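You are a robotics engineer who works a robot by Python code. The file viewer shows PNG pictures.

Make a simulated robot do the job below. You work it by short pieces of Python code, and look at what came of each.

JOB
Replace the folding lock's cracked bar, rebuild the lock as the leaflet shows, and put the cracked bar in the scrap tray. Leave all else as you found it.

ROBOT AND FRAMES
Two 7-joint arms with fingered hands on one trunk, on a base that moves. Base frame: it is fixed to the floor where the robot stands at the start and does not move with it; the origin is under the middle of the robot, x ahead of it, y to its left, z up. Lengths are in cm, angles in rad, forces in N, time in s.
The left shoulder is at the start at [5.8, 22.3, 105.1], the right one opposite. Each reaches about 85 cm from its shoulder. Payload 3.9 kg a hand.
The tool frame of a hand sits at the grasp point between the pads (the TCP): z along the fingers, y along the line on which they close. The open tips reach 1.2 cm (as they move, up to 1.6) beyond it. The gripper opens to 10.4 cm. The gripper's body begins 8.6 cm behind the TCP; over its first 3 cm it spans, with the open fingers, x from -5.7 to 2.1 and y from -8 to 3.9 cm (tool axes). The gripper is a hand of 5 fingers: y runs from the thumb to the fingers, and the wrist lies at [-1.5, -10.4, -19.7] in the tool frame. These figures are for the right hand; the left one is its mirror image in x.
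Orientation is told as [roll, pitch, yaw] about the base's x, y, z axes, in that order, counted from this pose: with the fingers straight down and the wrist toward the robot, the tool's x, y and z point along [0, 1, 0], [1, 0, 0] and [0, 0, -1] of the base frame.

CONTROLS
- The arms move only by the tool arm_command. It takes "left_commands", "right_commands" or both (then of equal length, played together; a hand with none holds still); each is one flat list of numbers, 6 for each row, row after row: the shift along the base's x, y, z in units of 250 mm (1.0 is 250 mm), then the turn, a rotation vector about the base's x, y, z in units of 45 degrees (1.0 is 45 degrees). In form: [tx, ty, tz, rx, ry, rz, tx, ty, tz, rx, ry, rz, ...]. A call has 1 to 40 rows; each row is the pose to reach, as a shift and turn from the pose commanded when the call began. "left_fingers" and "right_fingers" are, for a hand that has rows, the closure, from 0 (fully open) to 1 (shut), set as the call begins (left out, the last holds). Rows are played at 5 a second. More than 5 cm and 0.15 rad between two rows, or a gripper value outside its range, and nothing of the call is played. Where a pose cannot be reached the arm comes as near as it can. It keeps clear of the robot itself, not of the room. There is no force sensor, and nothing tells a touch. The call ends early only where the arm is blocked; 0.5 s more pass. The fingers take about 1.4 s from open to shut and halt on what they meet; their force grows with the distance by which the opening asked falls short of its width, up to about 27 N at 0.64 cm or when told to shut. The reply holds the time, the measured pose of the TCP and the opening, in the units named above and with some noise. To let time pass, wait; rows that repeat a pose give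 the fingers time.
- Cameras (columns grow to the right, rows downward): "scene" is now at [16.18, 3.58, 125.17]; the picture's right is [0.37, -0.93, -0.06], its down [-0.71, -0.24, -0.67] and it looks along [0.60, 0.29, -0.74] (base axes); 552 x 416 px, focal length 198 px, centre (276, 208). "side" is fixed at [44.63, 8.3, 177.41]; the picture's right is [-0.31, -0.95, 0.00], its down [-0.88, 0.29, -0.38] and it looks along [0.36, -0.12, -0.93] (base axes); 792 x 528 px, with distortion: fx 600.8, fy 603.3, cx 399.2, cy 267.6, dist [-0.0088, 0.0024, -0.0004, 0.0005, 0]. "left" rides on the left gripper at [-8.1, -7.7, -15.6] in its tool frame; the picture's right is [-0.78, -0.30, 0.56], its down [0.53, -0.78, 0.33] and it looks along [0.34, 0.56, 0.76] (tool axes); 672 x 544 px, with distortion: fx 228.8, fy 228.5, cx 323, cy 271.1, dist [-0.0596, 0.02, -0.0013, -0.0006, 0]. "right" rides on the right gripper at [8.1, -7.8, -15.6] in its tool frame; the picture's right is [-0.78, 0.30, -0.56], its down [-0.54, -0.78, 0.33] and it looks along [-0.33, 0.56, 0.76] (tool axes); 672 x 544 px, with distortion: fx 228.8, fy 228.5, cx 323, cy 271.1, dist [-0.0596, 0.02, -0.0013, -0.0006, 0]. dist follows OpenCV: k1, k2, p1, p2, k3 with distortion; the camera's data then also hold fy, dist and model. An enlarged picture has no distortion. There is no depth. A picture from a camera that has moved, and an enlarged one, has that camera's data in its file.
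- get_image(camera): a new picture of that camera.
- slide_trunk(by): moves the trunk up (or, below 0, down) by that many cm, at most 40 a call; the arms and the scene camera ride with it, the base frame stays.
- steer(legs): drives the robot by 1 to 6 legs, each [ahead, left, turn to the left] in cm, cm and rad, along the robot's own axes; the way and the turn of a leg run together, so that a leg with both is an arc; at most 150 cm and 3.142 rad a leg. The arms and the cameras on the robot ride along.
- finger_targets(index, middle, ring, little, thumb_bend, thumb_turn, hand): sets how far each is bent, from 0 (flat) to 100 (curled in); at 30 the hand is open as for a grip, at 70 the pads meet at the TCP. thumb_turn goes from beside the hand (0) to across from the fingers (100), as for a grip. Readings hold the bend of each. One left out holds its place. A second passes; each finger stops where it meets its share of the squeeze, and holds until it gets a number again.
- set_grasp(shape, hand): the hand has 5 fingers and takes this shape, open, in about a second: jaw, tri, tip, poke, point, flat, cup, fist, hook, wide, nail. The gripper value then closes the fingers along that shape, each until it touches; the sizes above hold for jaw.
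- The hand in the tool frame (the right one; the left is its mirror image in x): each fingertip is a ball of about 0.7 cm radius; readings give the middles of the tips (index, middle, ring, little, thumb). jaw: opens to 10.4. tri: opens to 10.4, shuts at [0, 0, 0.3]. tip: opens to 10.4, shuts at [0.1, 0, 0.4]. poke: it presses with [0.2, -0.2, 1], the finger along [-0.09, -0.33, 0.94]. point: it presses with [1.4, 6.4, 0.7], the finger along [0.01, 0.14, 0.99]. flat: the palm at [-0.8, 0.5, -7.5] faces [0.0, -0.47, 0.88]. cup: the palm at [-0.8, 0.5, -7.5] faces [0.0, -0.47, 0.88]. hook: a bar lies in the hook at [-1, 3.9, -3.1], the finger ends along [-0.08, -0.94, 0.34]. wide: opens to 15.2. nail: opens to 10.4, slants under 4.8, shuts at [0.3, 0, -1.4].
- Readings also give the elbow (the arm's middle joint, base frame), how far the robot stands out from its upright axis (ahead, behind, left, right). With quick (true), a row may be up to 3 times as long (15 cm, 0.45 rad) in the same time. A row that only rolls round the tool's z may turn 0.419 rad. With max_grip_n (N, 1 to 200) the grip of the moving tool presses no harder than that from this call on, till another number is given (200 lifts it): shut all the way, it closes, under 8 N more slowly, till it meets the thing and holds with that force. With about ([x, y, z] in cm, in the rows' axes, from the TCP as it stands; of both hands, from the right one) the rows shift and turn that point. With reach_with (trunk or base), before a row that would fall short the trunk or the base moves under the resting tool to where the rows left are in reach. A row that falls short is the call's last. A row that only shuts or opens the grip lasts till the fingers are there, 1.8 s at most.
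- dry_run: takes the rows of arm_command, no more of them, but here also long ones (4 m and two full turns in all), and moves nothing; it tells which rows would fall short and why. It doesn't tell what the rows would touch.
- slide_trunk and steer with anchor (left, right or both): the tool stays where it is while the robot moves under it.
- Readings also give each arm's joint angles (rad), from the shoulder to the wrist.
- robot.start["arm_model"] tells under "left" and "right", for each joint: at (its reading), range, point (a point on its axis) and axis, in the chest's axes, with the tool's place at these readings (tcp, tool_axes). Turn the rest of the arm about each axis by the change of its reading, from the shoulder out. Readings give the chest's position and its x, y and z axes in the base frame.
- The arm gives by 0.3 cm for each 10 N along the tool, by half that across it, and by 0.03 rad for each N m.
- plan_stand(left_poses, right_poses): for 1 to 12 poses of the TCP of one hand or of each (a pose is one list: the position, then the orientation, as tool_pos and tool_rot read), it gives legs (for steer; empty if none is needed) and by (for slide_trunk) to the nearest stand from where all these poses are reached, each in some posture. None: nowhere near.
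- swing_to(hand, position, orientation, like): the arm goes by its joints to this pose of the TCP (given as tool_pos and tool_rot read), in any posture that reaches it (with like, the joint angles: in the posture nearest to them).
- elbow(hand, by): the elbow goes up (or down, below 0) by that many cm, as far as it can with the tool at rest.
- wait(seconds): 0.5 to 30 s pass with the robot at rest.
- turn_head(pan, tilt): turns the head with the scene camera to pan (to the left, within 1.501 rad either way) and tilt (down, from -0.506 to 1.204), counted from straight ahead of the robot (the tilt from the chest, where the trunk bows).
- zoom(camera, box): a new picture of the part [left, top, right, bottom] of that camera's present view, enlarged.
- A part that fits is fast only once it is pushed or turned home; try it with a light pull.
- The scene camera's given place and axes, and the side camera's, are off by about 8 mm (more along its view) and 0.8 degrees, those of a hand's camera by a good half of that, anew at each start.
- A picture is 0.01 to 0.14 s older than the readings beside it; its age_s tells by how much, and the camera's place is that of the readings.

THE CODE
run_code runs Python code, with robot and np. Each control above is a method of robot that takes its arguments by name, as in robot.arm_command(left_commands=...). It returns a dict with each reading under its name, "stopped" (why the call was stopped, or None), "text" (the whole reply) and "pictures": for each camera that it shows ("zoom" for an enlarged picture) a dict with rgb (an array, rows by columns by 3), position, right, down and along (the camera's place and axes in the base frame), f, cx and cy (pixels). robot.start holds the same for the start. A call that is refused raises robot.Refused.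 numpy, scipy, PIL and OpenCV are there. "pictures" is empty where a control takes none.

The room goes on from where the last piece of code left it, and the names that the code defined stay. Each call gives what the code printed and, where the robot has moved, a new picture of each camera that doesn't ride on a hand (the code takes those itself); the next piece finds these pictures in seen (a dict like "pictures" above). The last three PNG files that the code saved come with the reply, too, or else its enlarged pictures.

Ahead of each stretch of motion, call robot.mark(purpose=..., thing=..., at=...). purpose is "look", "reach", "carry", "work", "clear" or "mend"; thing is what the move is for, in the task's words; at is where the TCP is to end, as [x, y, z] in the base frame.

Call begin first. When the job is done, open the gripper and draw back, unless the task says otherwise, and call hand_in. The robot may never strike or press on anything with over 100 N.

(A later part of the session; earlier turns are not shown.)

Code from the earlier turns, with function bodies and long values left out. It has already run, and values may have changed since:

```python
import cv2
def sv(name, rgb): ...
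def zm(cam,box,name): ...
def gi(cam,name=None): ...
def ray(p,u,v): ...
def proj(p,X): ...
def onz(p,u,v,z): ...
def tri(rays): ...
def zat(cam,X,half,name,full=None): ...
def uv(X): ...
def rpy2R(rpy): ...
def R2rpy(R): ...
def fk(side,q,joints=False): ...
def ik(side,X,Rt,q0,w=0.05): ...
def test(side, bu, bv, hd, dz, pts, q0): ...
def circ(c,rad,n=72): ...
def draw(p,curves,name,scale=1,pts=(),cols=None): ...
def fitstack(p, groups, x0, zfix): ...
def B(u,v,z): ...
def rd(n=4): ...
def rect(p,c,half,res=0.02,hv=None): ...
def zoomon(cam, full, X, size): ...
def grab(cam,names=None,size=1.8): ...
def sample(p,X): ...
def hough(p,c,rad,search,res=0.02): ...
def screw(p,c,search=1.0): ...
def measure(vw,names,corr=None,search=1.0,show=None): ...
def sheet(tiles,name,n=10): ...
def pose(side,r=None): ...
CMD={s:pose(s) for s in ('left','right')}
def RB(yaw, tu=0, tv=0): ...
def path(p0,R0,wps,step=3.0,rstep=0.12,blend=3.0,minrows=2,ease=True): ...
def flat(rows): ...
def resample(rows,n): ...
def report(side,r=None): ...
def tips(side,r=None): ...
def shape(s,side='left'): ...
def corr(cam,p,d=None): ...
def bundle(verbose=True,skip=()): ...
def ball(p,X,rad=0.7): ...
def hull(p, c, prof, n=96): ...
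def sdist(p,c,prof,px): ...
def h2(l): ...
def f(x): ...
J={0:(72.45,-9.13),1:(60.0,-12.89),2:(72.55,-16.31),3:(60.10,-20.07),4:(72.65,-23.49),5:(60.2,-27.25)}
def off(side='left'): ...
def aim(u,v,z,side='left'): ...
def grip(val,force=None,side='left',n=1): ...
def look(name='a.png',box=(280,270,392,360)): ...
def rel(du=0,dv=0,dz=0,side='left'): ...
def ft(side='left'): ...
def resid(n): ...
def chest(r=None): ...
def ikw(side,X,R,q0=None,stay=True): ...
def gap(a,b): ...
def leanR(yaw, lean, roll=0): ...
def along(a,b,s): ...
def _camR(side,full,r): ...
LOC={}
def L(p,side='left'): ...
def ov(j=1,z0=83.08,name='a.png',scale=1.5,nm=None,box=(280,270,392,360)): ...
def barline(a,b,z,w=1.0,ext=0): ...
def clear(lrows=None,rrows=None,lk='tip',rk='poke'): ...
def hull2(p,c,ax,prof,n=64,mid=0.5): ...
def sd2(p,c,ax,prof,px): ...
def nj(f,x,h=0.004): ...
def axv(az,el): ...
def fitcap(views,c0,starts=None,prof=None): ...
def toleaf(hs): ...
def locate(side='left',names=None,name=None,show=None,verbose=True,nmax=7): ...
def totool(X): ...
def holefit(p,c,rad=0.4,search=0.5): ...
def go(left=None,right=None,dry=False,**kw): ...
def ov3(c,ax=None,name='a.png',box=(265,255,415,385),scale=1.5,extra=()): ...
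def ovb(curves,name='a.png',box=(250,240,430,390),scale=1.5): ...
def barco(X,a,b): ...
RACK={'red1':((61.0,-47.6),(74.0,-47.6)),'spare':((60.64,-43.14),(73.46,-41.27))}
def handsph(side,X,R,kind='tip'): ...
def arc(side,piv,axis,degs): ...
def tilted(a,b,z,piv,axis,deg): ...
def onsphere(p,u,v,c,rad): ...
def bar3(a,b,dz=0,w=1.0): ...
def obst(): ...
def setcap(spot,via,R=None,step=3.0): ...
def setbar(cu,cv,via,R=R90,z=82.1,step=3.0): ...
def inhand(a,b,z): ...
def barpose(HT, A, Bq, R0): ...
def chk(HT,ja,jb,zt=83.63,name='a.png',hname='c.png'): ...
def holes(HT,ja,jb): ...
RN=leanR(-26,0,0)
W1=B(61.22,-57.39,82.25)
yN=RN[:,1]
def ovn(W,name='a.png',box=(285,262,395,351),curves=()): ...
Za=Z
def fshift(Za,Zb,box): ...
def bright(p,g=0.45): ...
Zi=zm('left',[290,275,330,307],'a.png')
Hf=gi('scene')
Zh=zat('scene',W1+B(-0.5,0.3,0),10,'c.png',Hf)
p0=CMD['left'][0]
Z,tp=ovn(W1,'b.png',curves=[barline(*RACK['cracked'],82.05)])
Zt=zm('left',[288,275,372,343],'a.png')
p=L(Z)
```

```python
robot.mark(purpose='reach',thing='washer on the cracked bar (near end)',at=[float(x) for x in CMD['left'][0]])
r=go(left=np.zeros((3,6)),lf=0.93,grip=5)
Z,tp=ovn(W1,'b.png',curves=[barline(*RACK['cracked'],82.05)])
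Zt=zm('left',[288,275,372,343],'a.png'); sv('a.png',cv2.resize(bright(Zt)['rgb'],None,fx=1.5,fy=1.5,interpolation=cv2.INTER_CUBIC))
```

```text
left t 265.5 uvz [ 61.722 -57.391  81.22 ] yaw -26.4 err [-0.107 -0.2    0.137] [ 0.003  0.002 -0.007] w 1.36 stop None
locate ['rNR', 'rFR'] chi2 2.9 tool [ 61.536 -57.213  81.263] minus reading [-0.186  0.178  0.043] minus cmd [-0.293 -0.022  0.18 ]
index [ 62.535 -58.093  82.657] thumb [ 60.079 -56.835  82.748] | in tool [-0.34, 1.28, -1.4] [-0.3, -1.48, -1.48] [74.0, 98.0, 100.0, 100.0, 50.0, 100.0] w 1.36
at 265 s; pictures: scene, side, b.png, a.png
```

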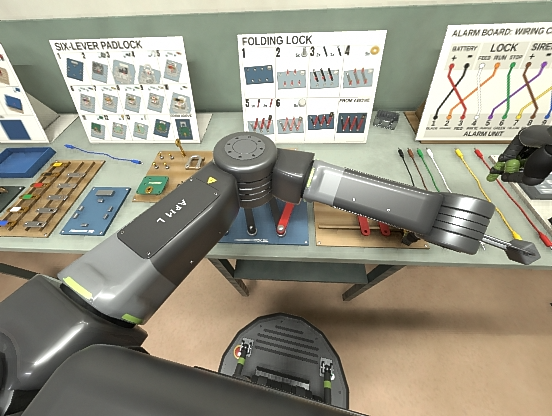

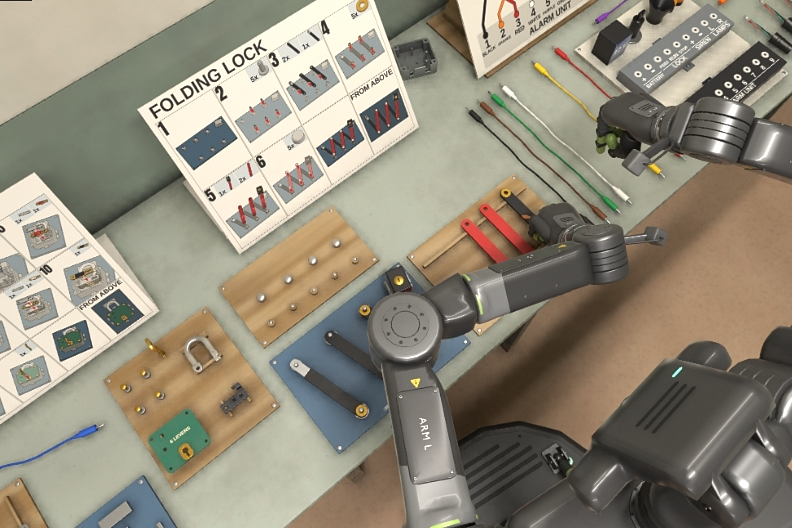

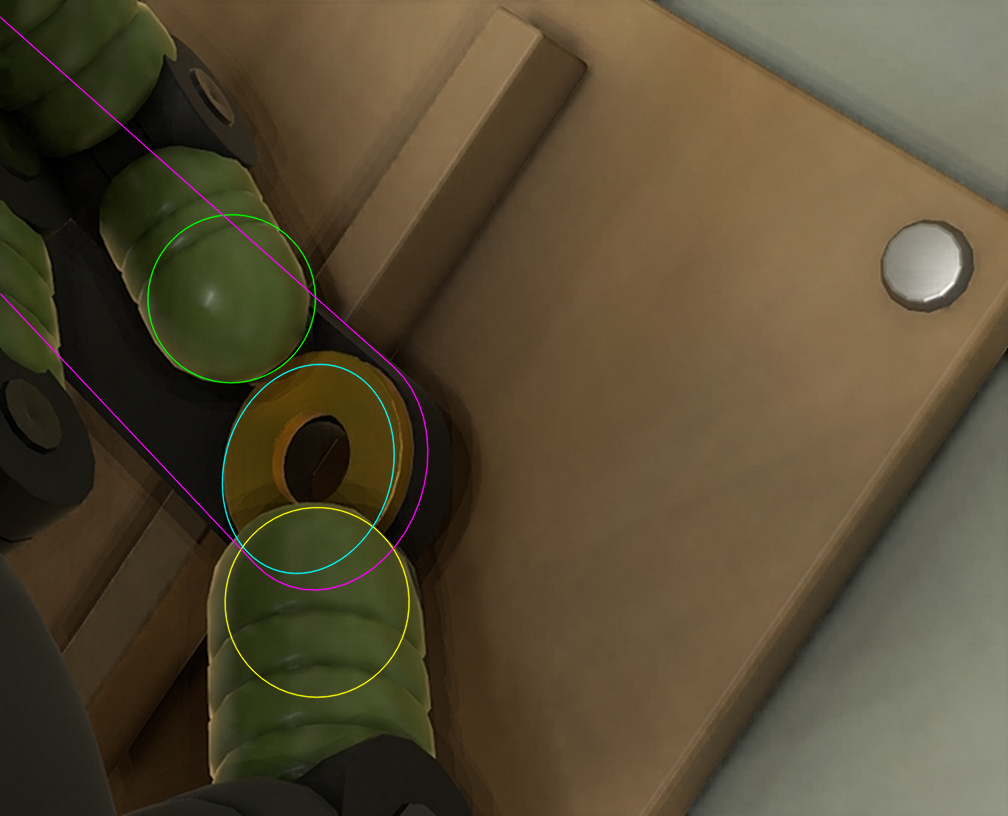

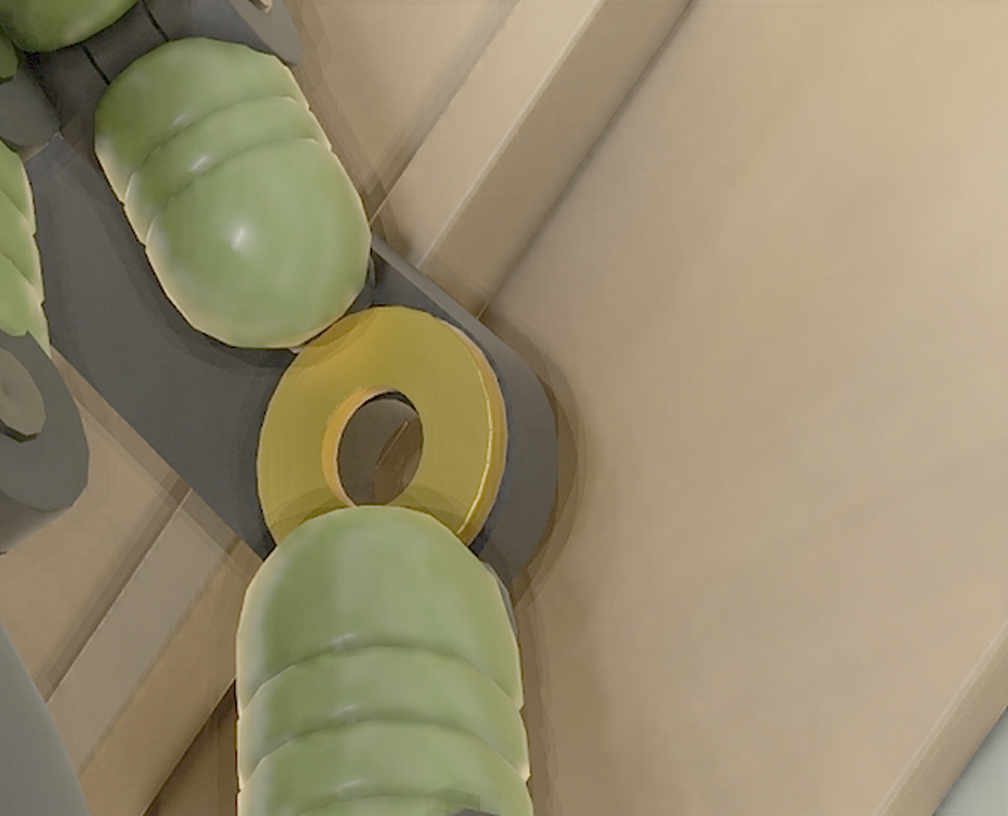

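```python
robot.mark(purpose='carry',thing='washer for joint 3',at=[float(x) for x in B(*J[3],82.6)])
r=go(left=[(rel(0,0,1.1),RN)],minrows=2)
Z,tp=ovn(W1+[0,0,1.0],'b.png',curves=[barline(*RACK['cracked'],82.05)])
Zt=zm('left',[288,275,372,343],'a.png'); sv('a.png',cv2.resize(bright(Zt)['rgb'],None,fx=1.5,fy=1.5,interpolation=cv2.INTER_CUBIC))
```

```text
left t 266.4 uvz [ 61.709 -57.397  82.32 ] yaw -26.4 err [-0.12  -0.205  0.137] [ 0.005  0.006 -0.007] w 1.3 stop None
locate ['rNR', 'rFR'] chi2 1.2 tool [ 61.679 -57.18   82.258] minus reading [-0.03   0.217 -0.062] minus cmd [-0.15   0.011  0.074]
index [ 62.68  -58.062  83.649] thumb [ 60.298 -56.744  83.795] | in tool [-0.34, 1.28, -1.4] [-0.21, -1.44, -1.53] [74.0, 98.0, 100.0, 100.0, 50.0, 100.0] w 1.3
at 266 s; pictures: scene, side, b.png, a.png
```

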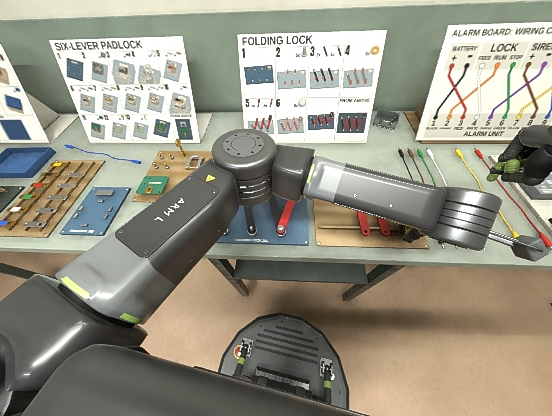

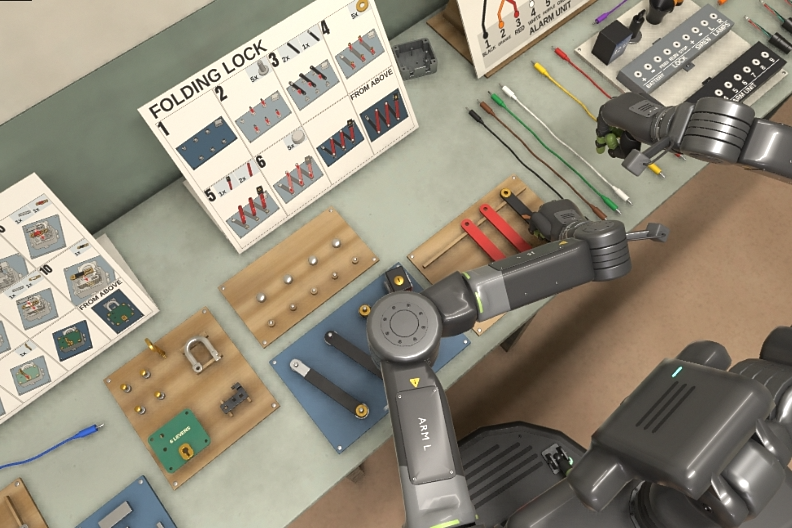

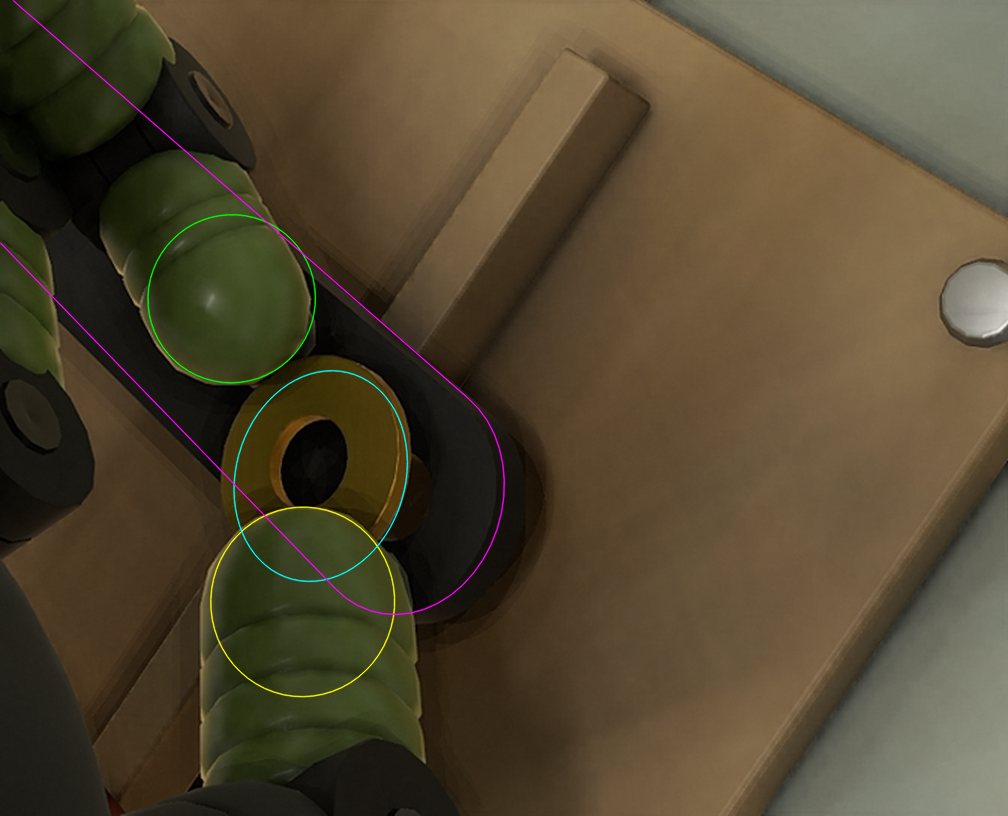

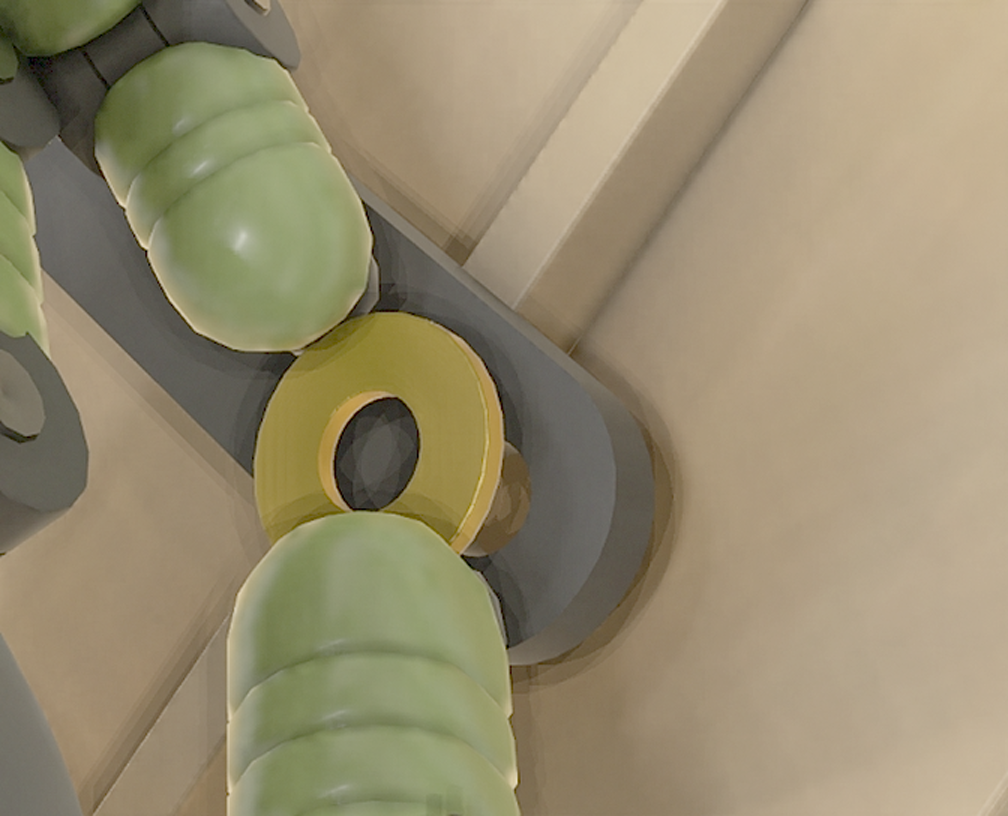

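```python
def washer_in_hand(Z,guess,zt=-0.95):
    Xt,Rt=LOC['left_tool']; p=L(Z); o,d=ray(p,*guess); o=Rt.T@(o-Xt); d=Rt.T@d; return o+d*(zt-o[2])/d[2]
WT=washer_in_hand(Z,(309/1.5,463/1.5)); print(WT)
RW=leanR(-86,0,0); OFF=B(-0.22,0.07,0.08)
tg=B(*J[3],84.25)-RW@WT-OFF
r=go(left=[(rel(0,0.5,3.0),RN),(B(61,-40,86.2),leanR(-55,0,0)),(tg+B(0,-3,2.7),leanR(-83,0,0)),(tg+[0,0,1.2],RW),(tg,RW)],step=2.8,blend=2.0)
def chkw(j,zt=83.63):
    Xt,Rt=locate(); W=Xt+Rt@WT; print('washer top centre - pin',uv(W-B(*J[j],0)))
    Z=look('a.png',(295,275,385,348)); p=L(Z); n=-Rt[:,2]
    draw(bright(p,0.7),[circ(W,0.88),circ(W,0.43),circ(B(*J[j],zt),0.24),circ(B(*J[j],81.88),1.19)],'a.png',1.5)
    Hf=gi('scene'); Zh=zat('scene',W,14,'c.png',Hf); p=corr('scene',Zh)
    draw(bright(p,0.7),[circ(W,0.88),circ(W,0.43),circ(B(*J[j],zt),0.24),circ(B(*J[j],81.88),1.19)],'c.png',1.8); return W,Z,Zh
W,Z,Zh=chkw(3)
```

```text
[-0.311 -0.172 -0.95 ]
left t 270.2 uvz [ 60.444 -20.428  83.4  ] yaw -85.9 err [-0.199 -0.138  0.18 ] [ 0.001 -0.003  0.001] w 1.29 stop None
locate ['sNR', 'rNL'] chi2 1.6 tool [ 60.43  -20.413  83.116] minus reading [-0.014  0.015 -0.284] minus cmd [-0.213 -0.123 -0.104]
washer top centre - pin [ 0.003 -0.19  84.065]
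at 270 s; pictures: scene, side, a.png, c.png
```

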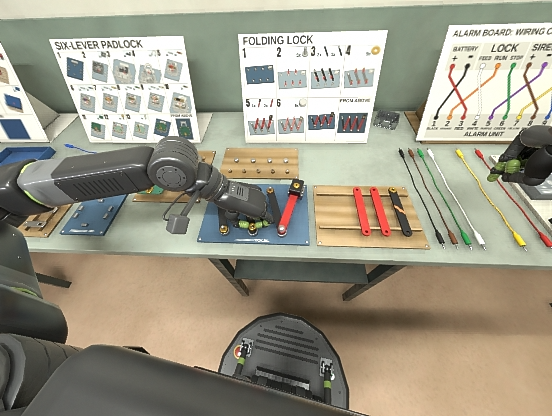

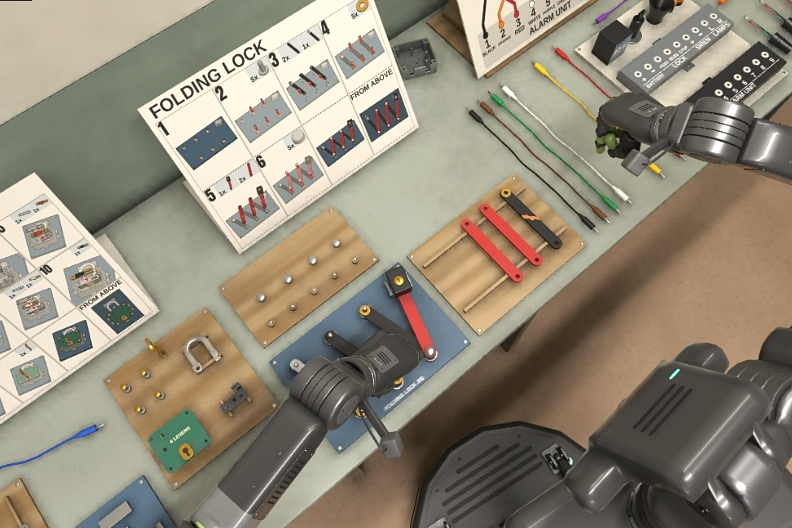

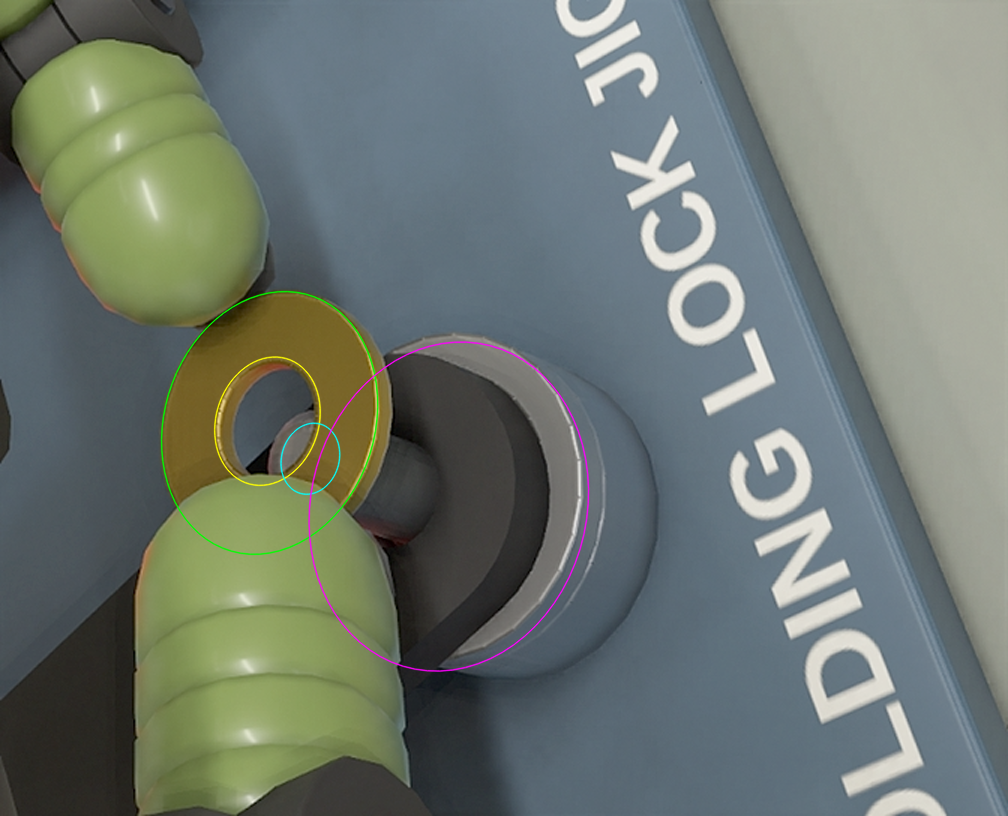

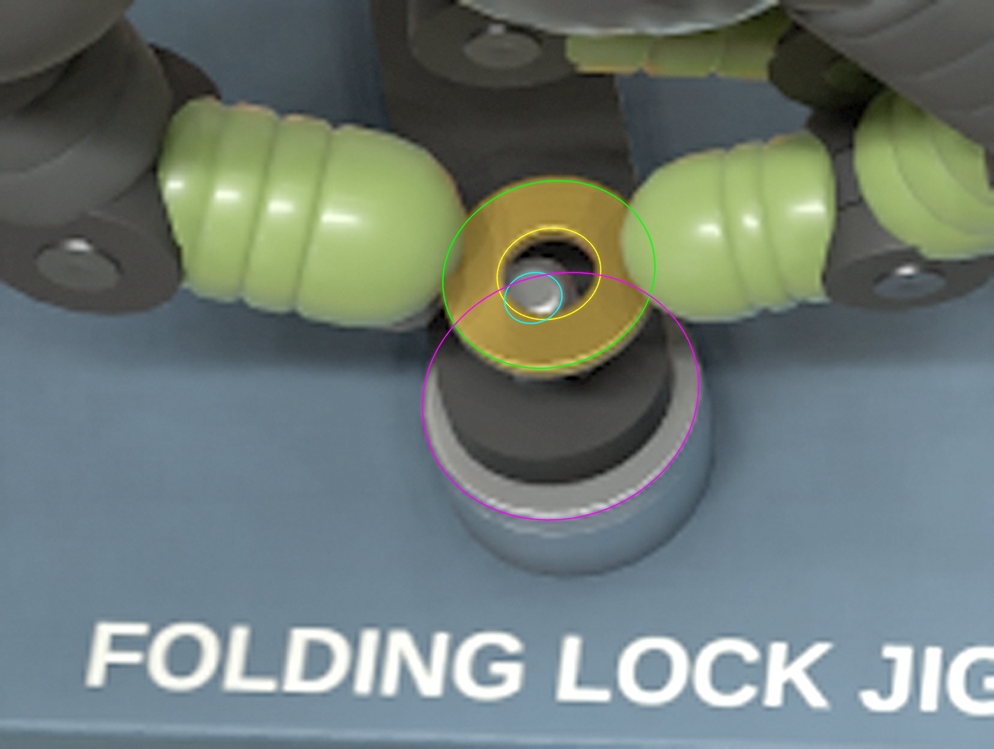

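```python
PIN3=B(J[3][0]+0.04,J[3][1]-0.04,0)
r=go(left=[(rel(0.03,0.11,-0.05),RW)],minrows=1)
Xt,Rt=locate(); e=uv(Xt+Rt@WT-PIN3); print(e)
if np.abs(e[:2]).max()<0.09:
    r=go(left=[(rel(0,0,-0.65),RW)],minrows=3)
W,Z,Zh=chkw(3)
```

```text
left t 270.7 uvz [ 60.538 -20.378  83.32 ] yaw -85.9 err [-0.135 -0.199  0.15 ] [ 0.002 -0.004  0.001] w 1.29 stop None
locate ['sNR', 'rNL', 'bNL'] chi2 2.3 tool [ 60.46  -20.209  83.247] minus reading [-0.078  0.17  -0.073] minus cmd [-0.213 -0.029  0.077]
[-0.007  0.049 84.196]
left t 271.7 uvz [ 60.526 -20.213  82.67 ] yaw -85.9 err [-0.146 -0.034  0.15 ] [ 0.002 -0.004  0.001] w 1.29 stop None
locate ['sNR', 'rNL', 'bNL'] chi2 1.3 tool [ 60.475 -20.118  82.679] minus reading [-0.052  0.095  0.009] minus cmd [-0.198  0.062  0.159]
washer top centre - pin [ 0.048  0.101 83.628]
at 272 s; pictures: scene, side, a.png, c.png
```

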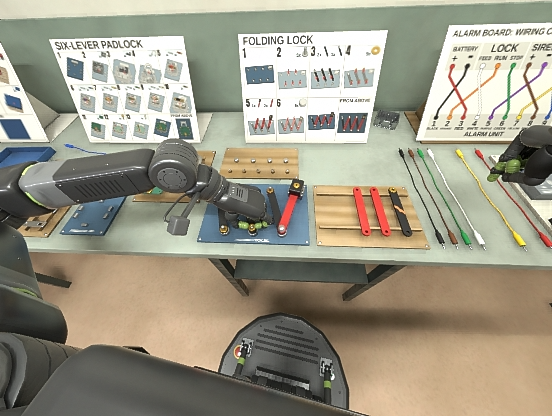

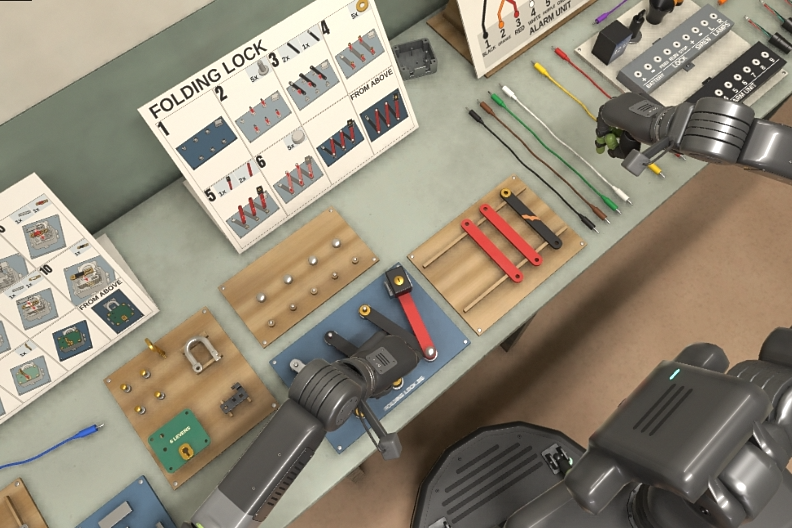

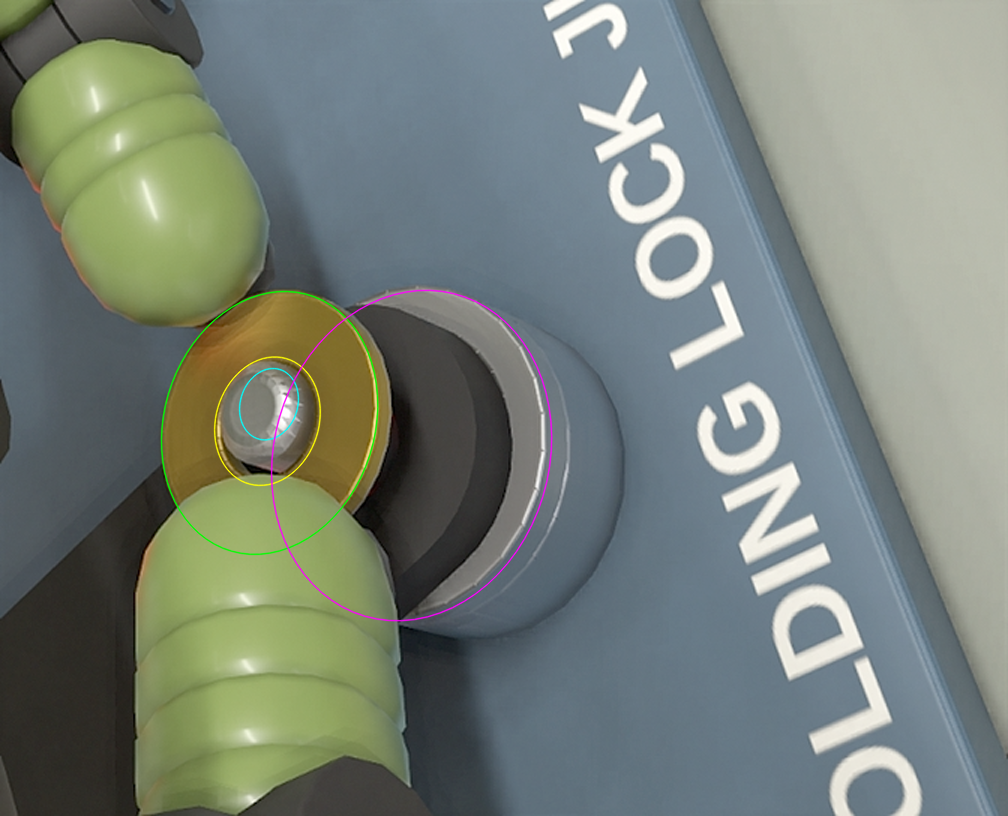

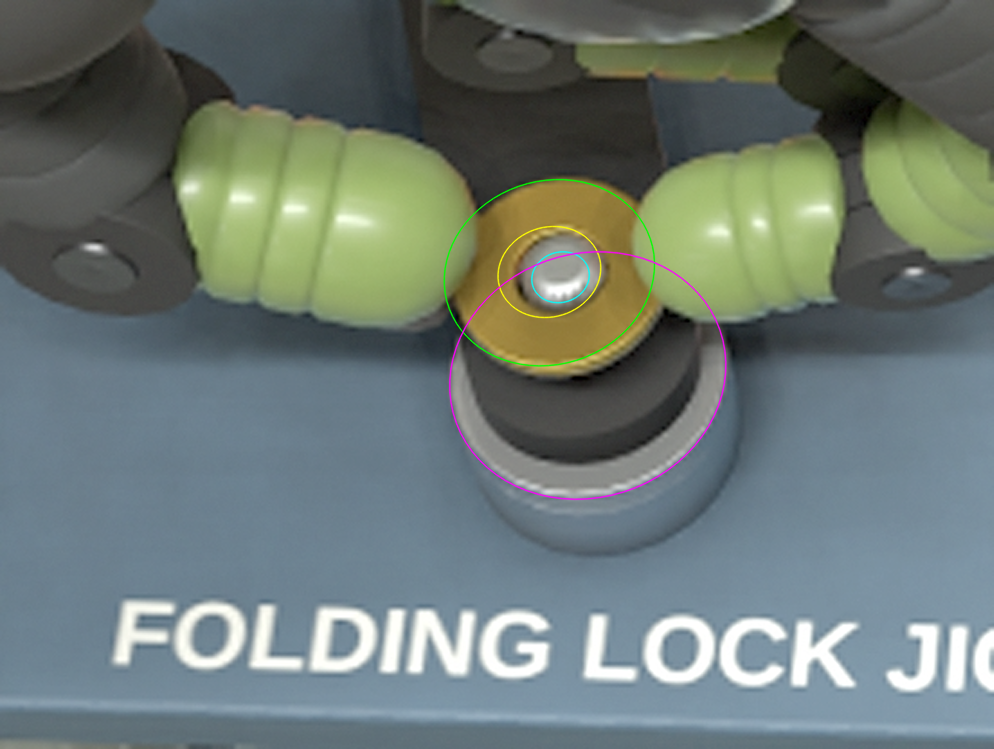

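```python
r=go(left=[(rel(0,-0.06,-0.85),RW)],minrows=3)
robot.mark(purpose='clear',thing='washer of joint 3',at=[float(x) for x in rel(0,0,3)])
r=go(left=np.zeros((2,6)),lf=0.79)
Xt,Rt=locate(); Z=look('b.png',(295,275,385,348)); p=L(Z); draw(bright(p,0.7),[circ(B(*J[3],82.58),0.88)],'b.png',1.2)
W2=B(74.22,-57.48,82.25); RN2=leanR(-30,4,0)
tg=W2-RN2@np.array([-0.24,0.16,-0.95])+[0,0,1.0]-B(-0.24,0.03,0.07)
rows=path(*CMD['left'],[(rel(0,0,3.6),RW),(B(63,-33,87.0),leanR(-70,0,0)),(B(71.5,-52,86.5),leanR(-38,3,0)),(tg+[0,0,1.8],RN2),(tg,RN2)],step=3.2,blend=2.5)
print(clear(rows,None,'tip')[-8:])
```

```text
left t 272.8 uvz [ 60.457 -20.283  81.77 ] yaw -85.9 err [-0.216 -0.043  0.1  ] [ 0.001 -0.003  0.001] w 1.29 stop None
left t 274.3 uvz [ 60.447 -20.279  81.77 ] yaw -85.9 err [-0.225 -0.04   0.1  ] [ 0.001 -0.003  0.001] w 2.15 stop None
locate ['sNR', 'rNL'] chi2 1.0 tool [ 60.409 -20.28   81.738] minus reading [-0.038 -0.001 -0.032] minus cmd [-0.264 -0.041  0.068]
[14.5, 11.4, 8.6, 6.3, 5.8, 4.8, 3.6, 3.8]
at 274 s; pictures: scene, side, b.png
```

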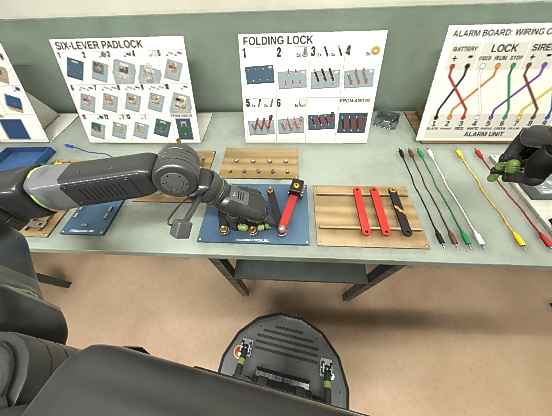

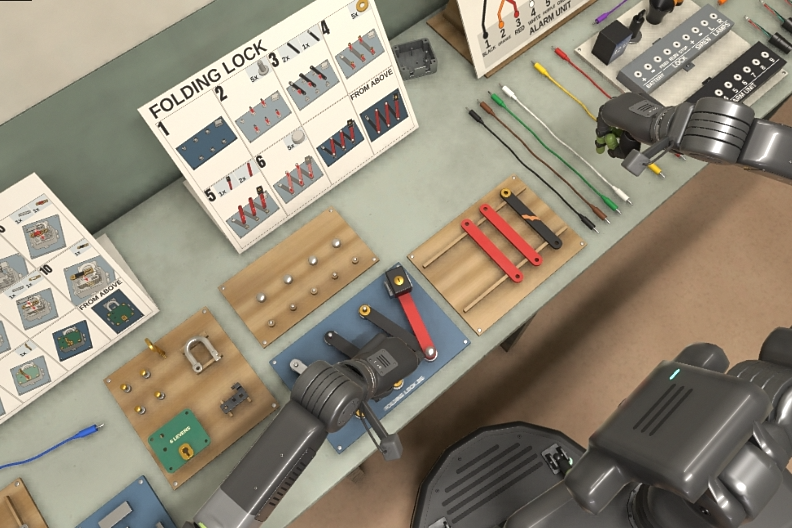

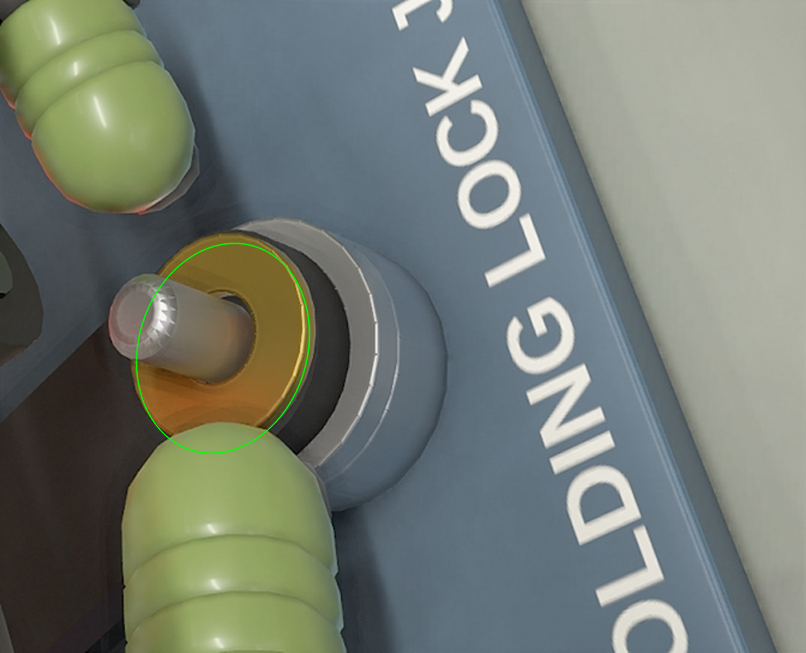

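```python
robot.mark(purpose='reach',thing='washer on the cracked bar (far end)',at=[float(x) for x in W2+[0,0,-0.95]])
r=go(left=rows)
Z,tp=ovn(W2,'a.png',curves=[barline(*RACK['cracked'],82.05)])
Za=Z
Xt,Rt=LOC['left_tool']; print('washer in tool',Rt.T@(W2-Xt))
Lf=gi('left'); sv('b.png',Lf['rgb'])
```

```text
left t 278.2 uvz [ 74.425 -57.533  82.26 ] yaw -29.8 err [-0.074 -0.277  0.039] [0.007 0.003 0.003] w 2.14 stop None
locate ['rFR', 'rFL'] chi2 4.1 tool [ 74.453 -57.264  82.291] minus reading [0.028 0.269 0.031] minus cmd [-0.046 -0.009  0.07 ]
index [ 75.759 -58.33   83.803] thumb [ 72.579 -56.441  83.668] | in tool [-0.27, 1.76, -1.4] [-0.21, -1.94, -1.51] [72.0, 93.0, 95.0, 96.0, 50.0, 100.0] w 2.14
washer in tool [-0.303 -0.097  0.033]
at 278 s; pictures: scene, side, a.png, b.png
```

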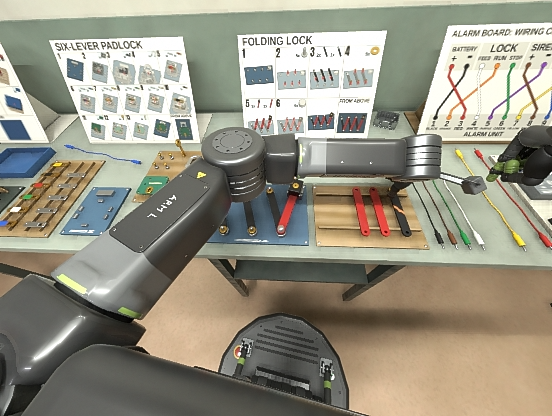

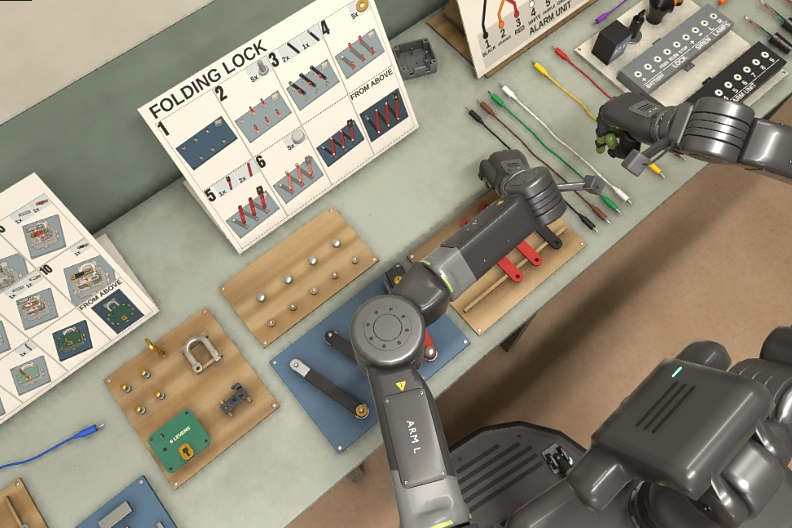

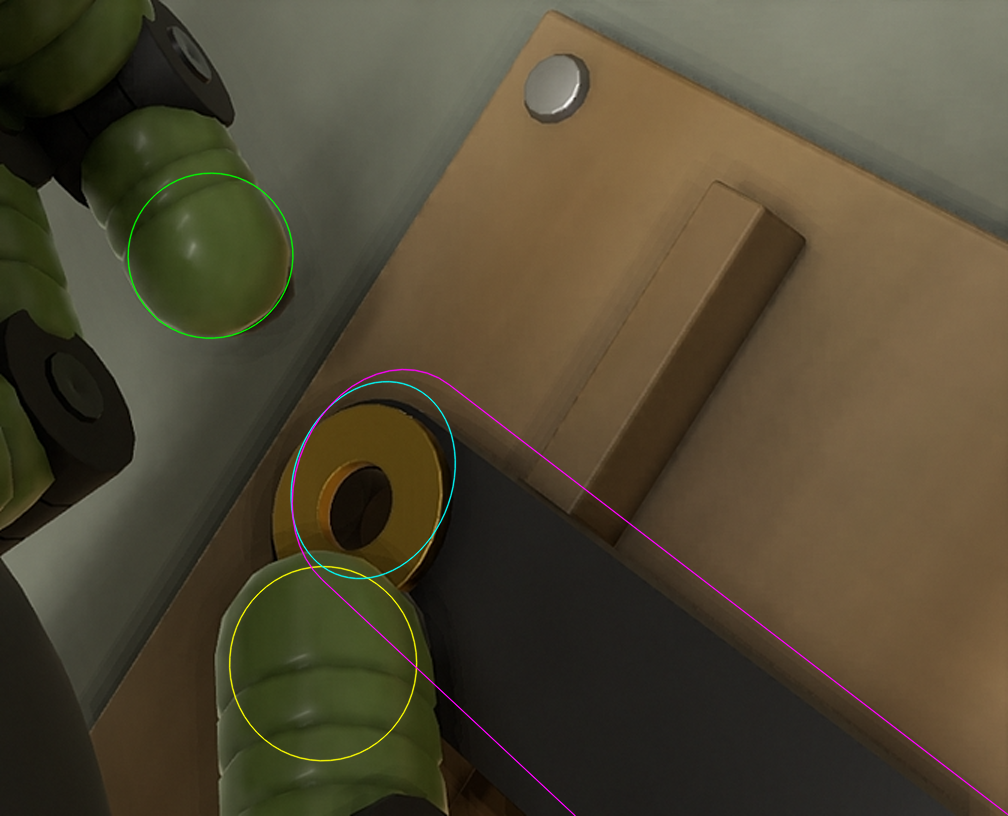

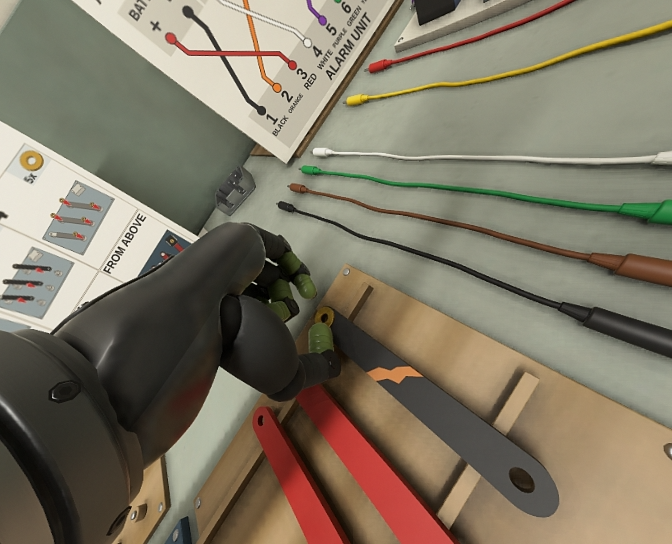

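```python
W2=onz(L(Z),355/1.5,504/1.5,82.22); print(uv(W2))
RACK['cracked']=((61.22,-57.41),tuple(uv(W2)[:2]))
Xt,Rt=LOC['left_tool']
want=W2-Rt@np.array([-0.28,0.14,-0.95]); print(uv(want),uv(want-Xt))
d=want-Xt; d[2]=81.33-Xt[2]
p0=CMD['left'][0]
r=go(left=[(p0+d*[1,1,0.45],RN2),(p0+d,RN2)],minrows=3)
Z,tp=ovn(W2,'b.png',curves=[barline(*RACK['cracked'],82.05)])
print('index',fshift(Za,Z,(75,90,170,200)),'thumb',fshift(Za,Z,(165,400,270,520)))
Xt,Rt=LOC['left_tool']; print('washer in tool',Rt.T@(W2-Xt))
Zt=zm('left',[288,275,372,343],'a.png'); sv('a.png',cv2.resize(bright(Zt)['rgb'],None,fx=1.5,fy=1.5,interpolation=cv2.INTER_CUBIC))
```

```text
[ 74.238 -57.216  82.22 ]
[ 74.313 -56.931  81.264] [-0.14   0.333 -1.027]
left t 279.1 uvz [ 74.262 -57.149  81.46 ] yaw -29.9 err [-0.097 -0.227  0.2  ] [0.007 0.003 0.001] w 2.12 stop None
locate ['rFR', 'rFL', 'bNR'] chi2 3.2 tool [ 74.179 -56.996  81.35 ] minus reading [-0.084  0.153 -0.11 ] minus cmd [-0.18  -0.074  0.09 ]
index [ 75.48  -58.065  82.865] thumb [ 72.303 -56.169  82.724] | in tool [-0.27, 1.76, -1.4] [-0.21, -1.94, -1.51] [72.0, 93.0, 95.0, 96.0, 50.0, 100.0] w 2.12
index (0, 0, 0.98) thumb (-2, 0, 0.94)
washer in tool [-0.156  0.22  -0.858]
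at 279 s; pictures: scene, side, b.png, a.png
```

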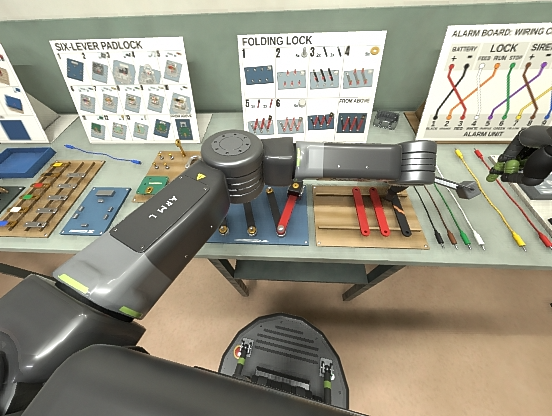

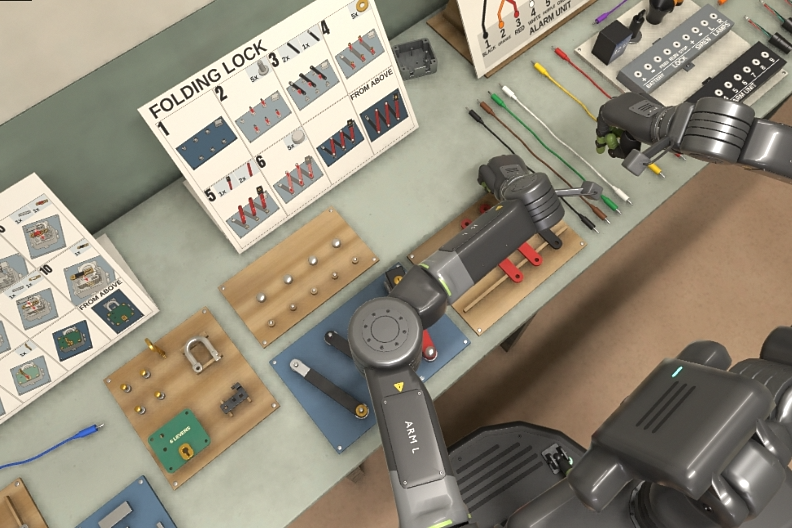

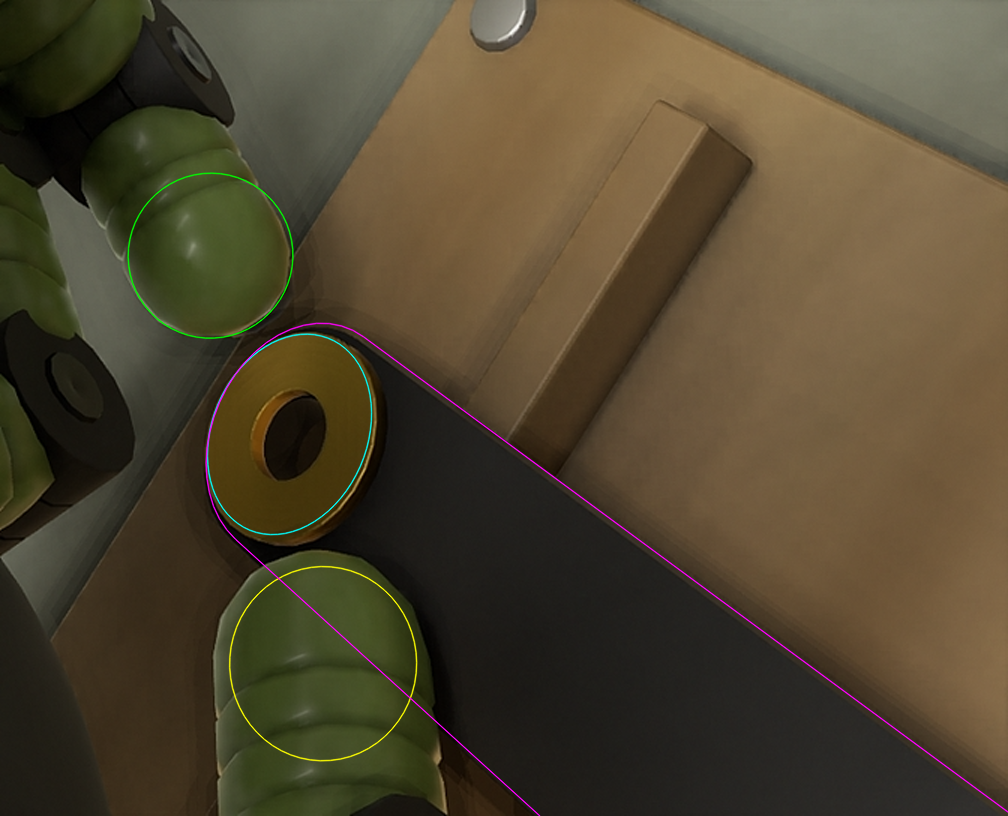

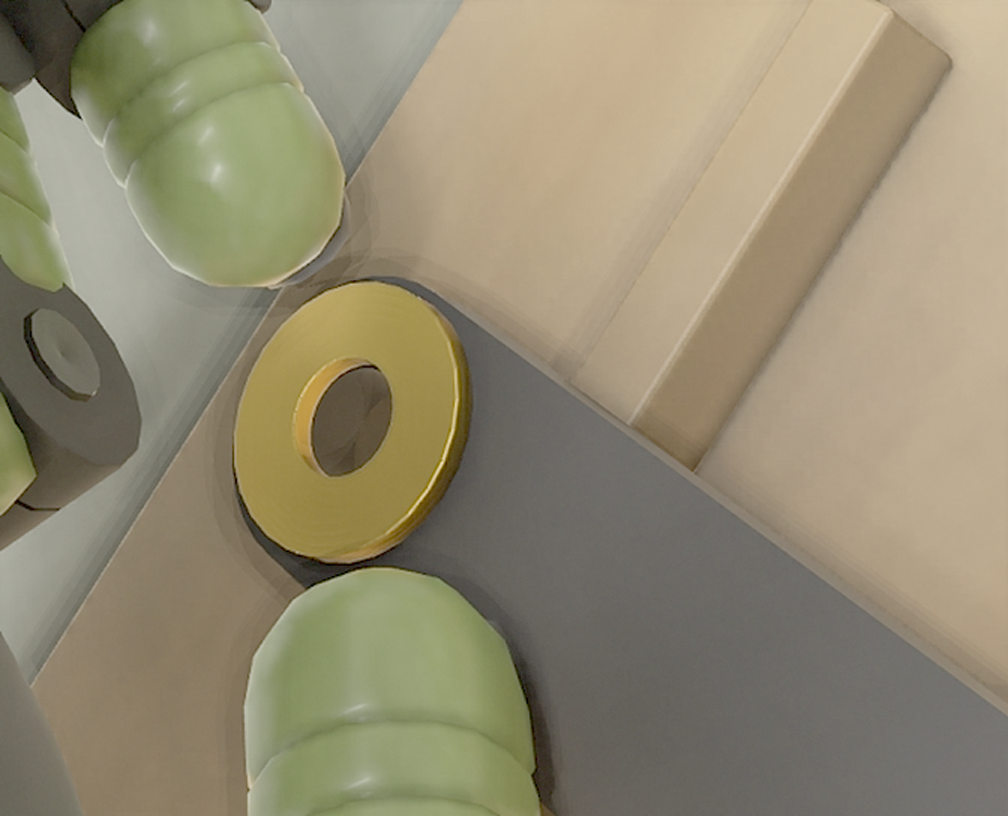

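```python
RN2b=leanR(-30,2,0); pt=np.array([-0.25,-1.5,-0.78])
tg=CMD['left'][0]+RN2@pt-RN2b@pt+[0,0,-0.07]
r=go(left=[(tg,RN2b)],minrows=1)
Z,tp=ovn(W2,'b.png',curves=[barline(*RACK['cracked'],82.05)])
print('index',fshift(Za,Z,(75,90,170,200)),'thumb',fshift(Za,Z,(165,400,270,520)))
print('index nail over bar',tp[0][2]-82.655)
if -0.05<tp[0][2]-82.655<0.11:
    r=go(left=np.zeros((3,6)),lf=0.93,grip=5)
    Z,tp=ovn(W2,'b.png',curves=[barline(*RACK['cracked'],82.05)])
Zt=zm('left',[288,275,372,343],'a.png'); sv('a.png',cv2.resize(bright(Zt)['rgb'],None,fx=1.5,fy=1.5,interpolation=cv2.INTER_CUBIC))
```

```text
left t 279.8 uvz [ 74.072 -57.001  81.26 ] yaw -30.1 err [-0.265 -0.091  0.124] [ 0.007 -0.001 -0.002] w 2.19 stop None
locate ['rFR', 'rFL', 'bNR'] chi2 4.5 tool [ 74.081 -56.888  81.279] minus reading [0.009 0.113 0.019] minus cmd [-0.257  0.022  0.142]
index [ 75.428 -57.984  82.734] thumb [ 72.389 -56.245  82.69 ] | in tool [-0.27, 1.76, -1.4] [-0.28, -1.74, -1.47] [72.0, 93.0, 95.0, 96.0, 50.0, 100.0] w 2.19
index (0, 0, 0.93) thumb (-5, -2, 0.9)
index nail over bar 0.07852703642193148
left t 281.1 uvz [ 74.052 -57.026  81.22 ] yaw -30.1 err [-0.285 -0.115  0.084] [ 0.007 -0.001 -0.002] w 1.6 stop None
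locate ['rFR', 'rFL', 'sFR', 'bNR'] chi2 4.9 tool [ 74.057 -56.909  81.228] minus reading [0.004 0.117 0.008] minus cmd [-0.281  0.001  0.091]
index [ 75.234 -57.895  82.688] thumb [ 72.689 -56.533  82.781] | in tool [-0.26, 1.56, -1.41] [-0.35, -1.32, -1.6] [73.0, 95.0, 97.0, 98.0, 50.0, 100.0] w 1.6
at 281 s; pictures: scene, side, b.png, a.png
```

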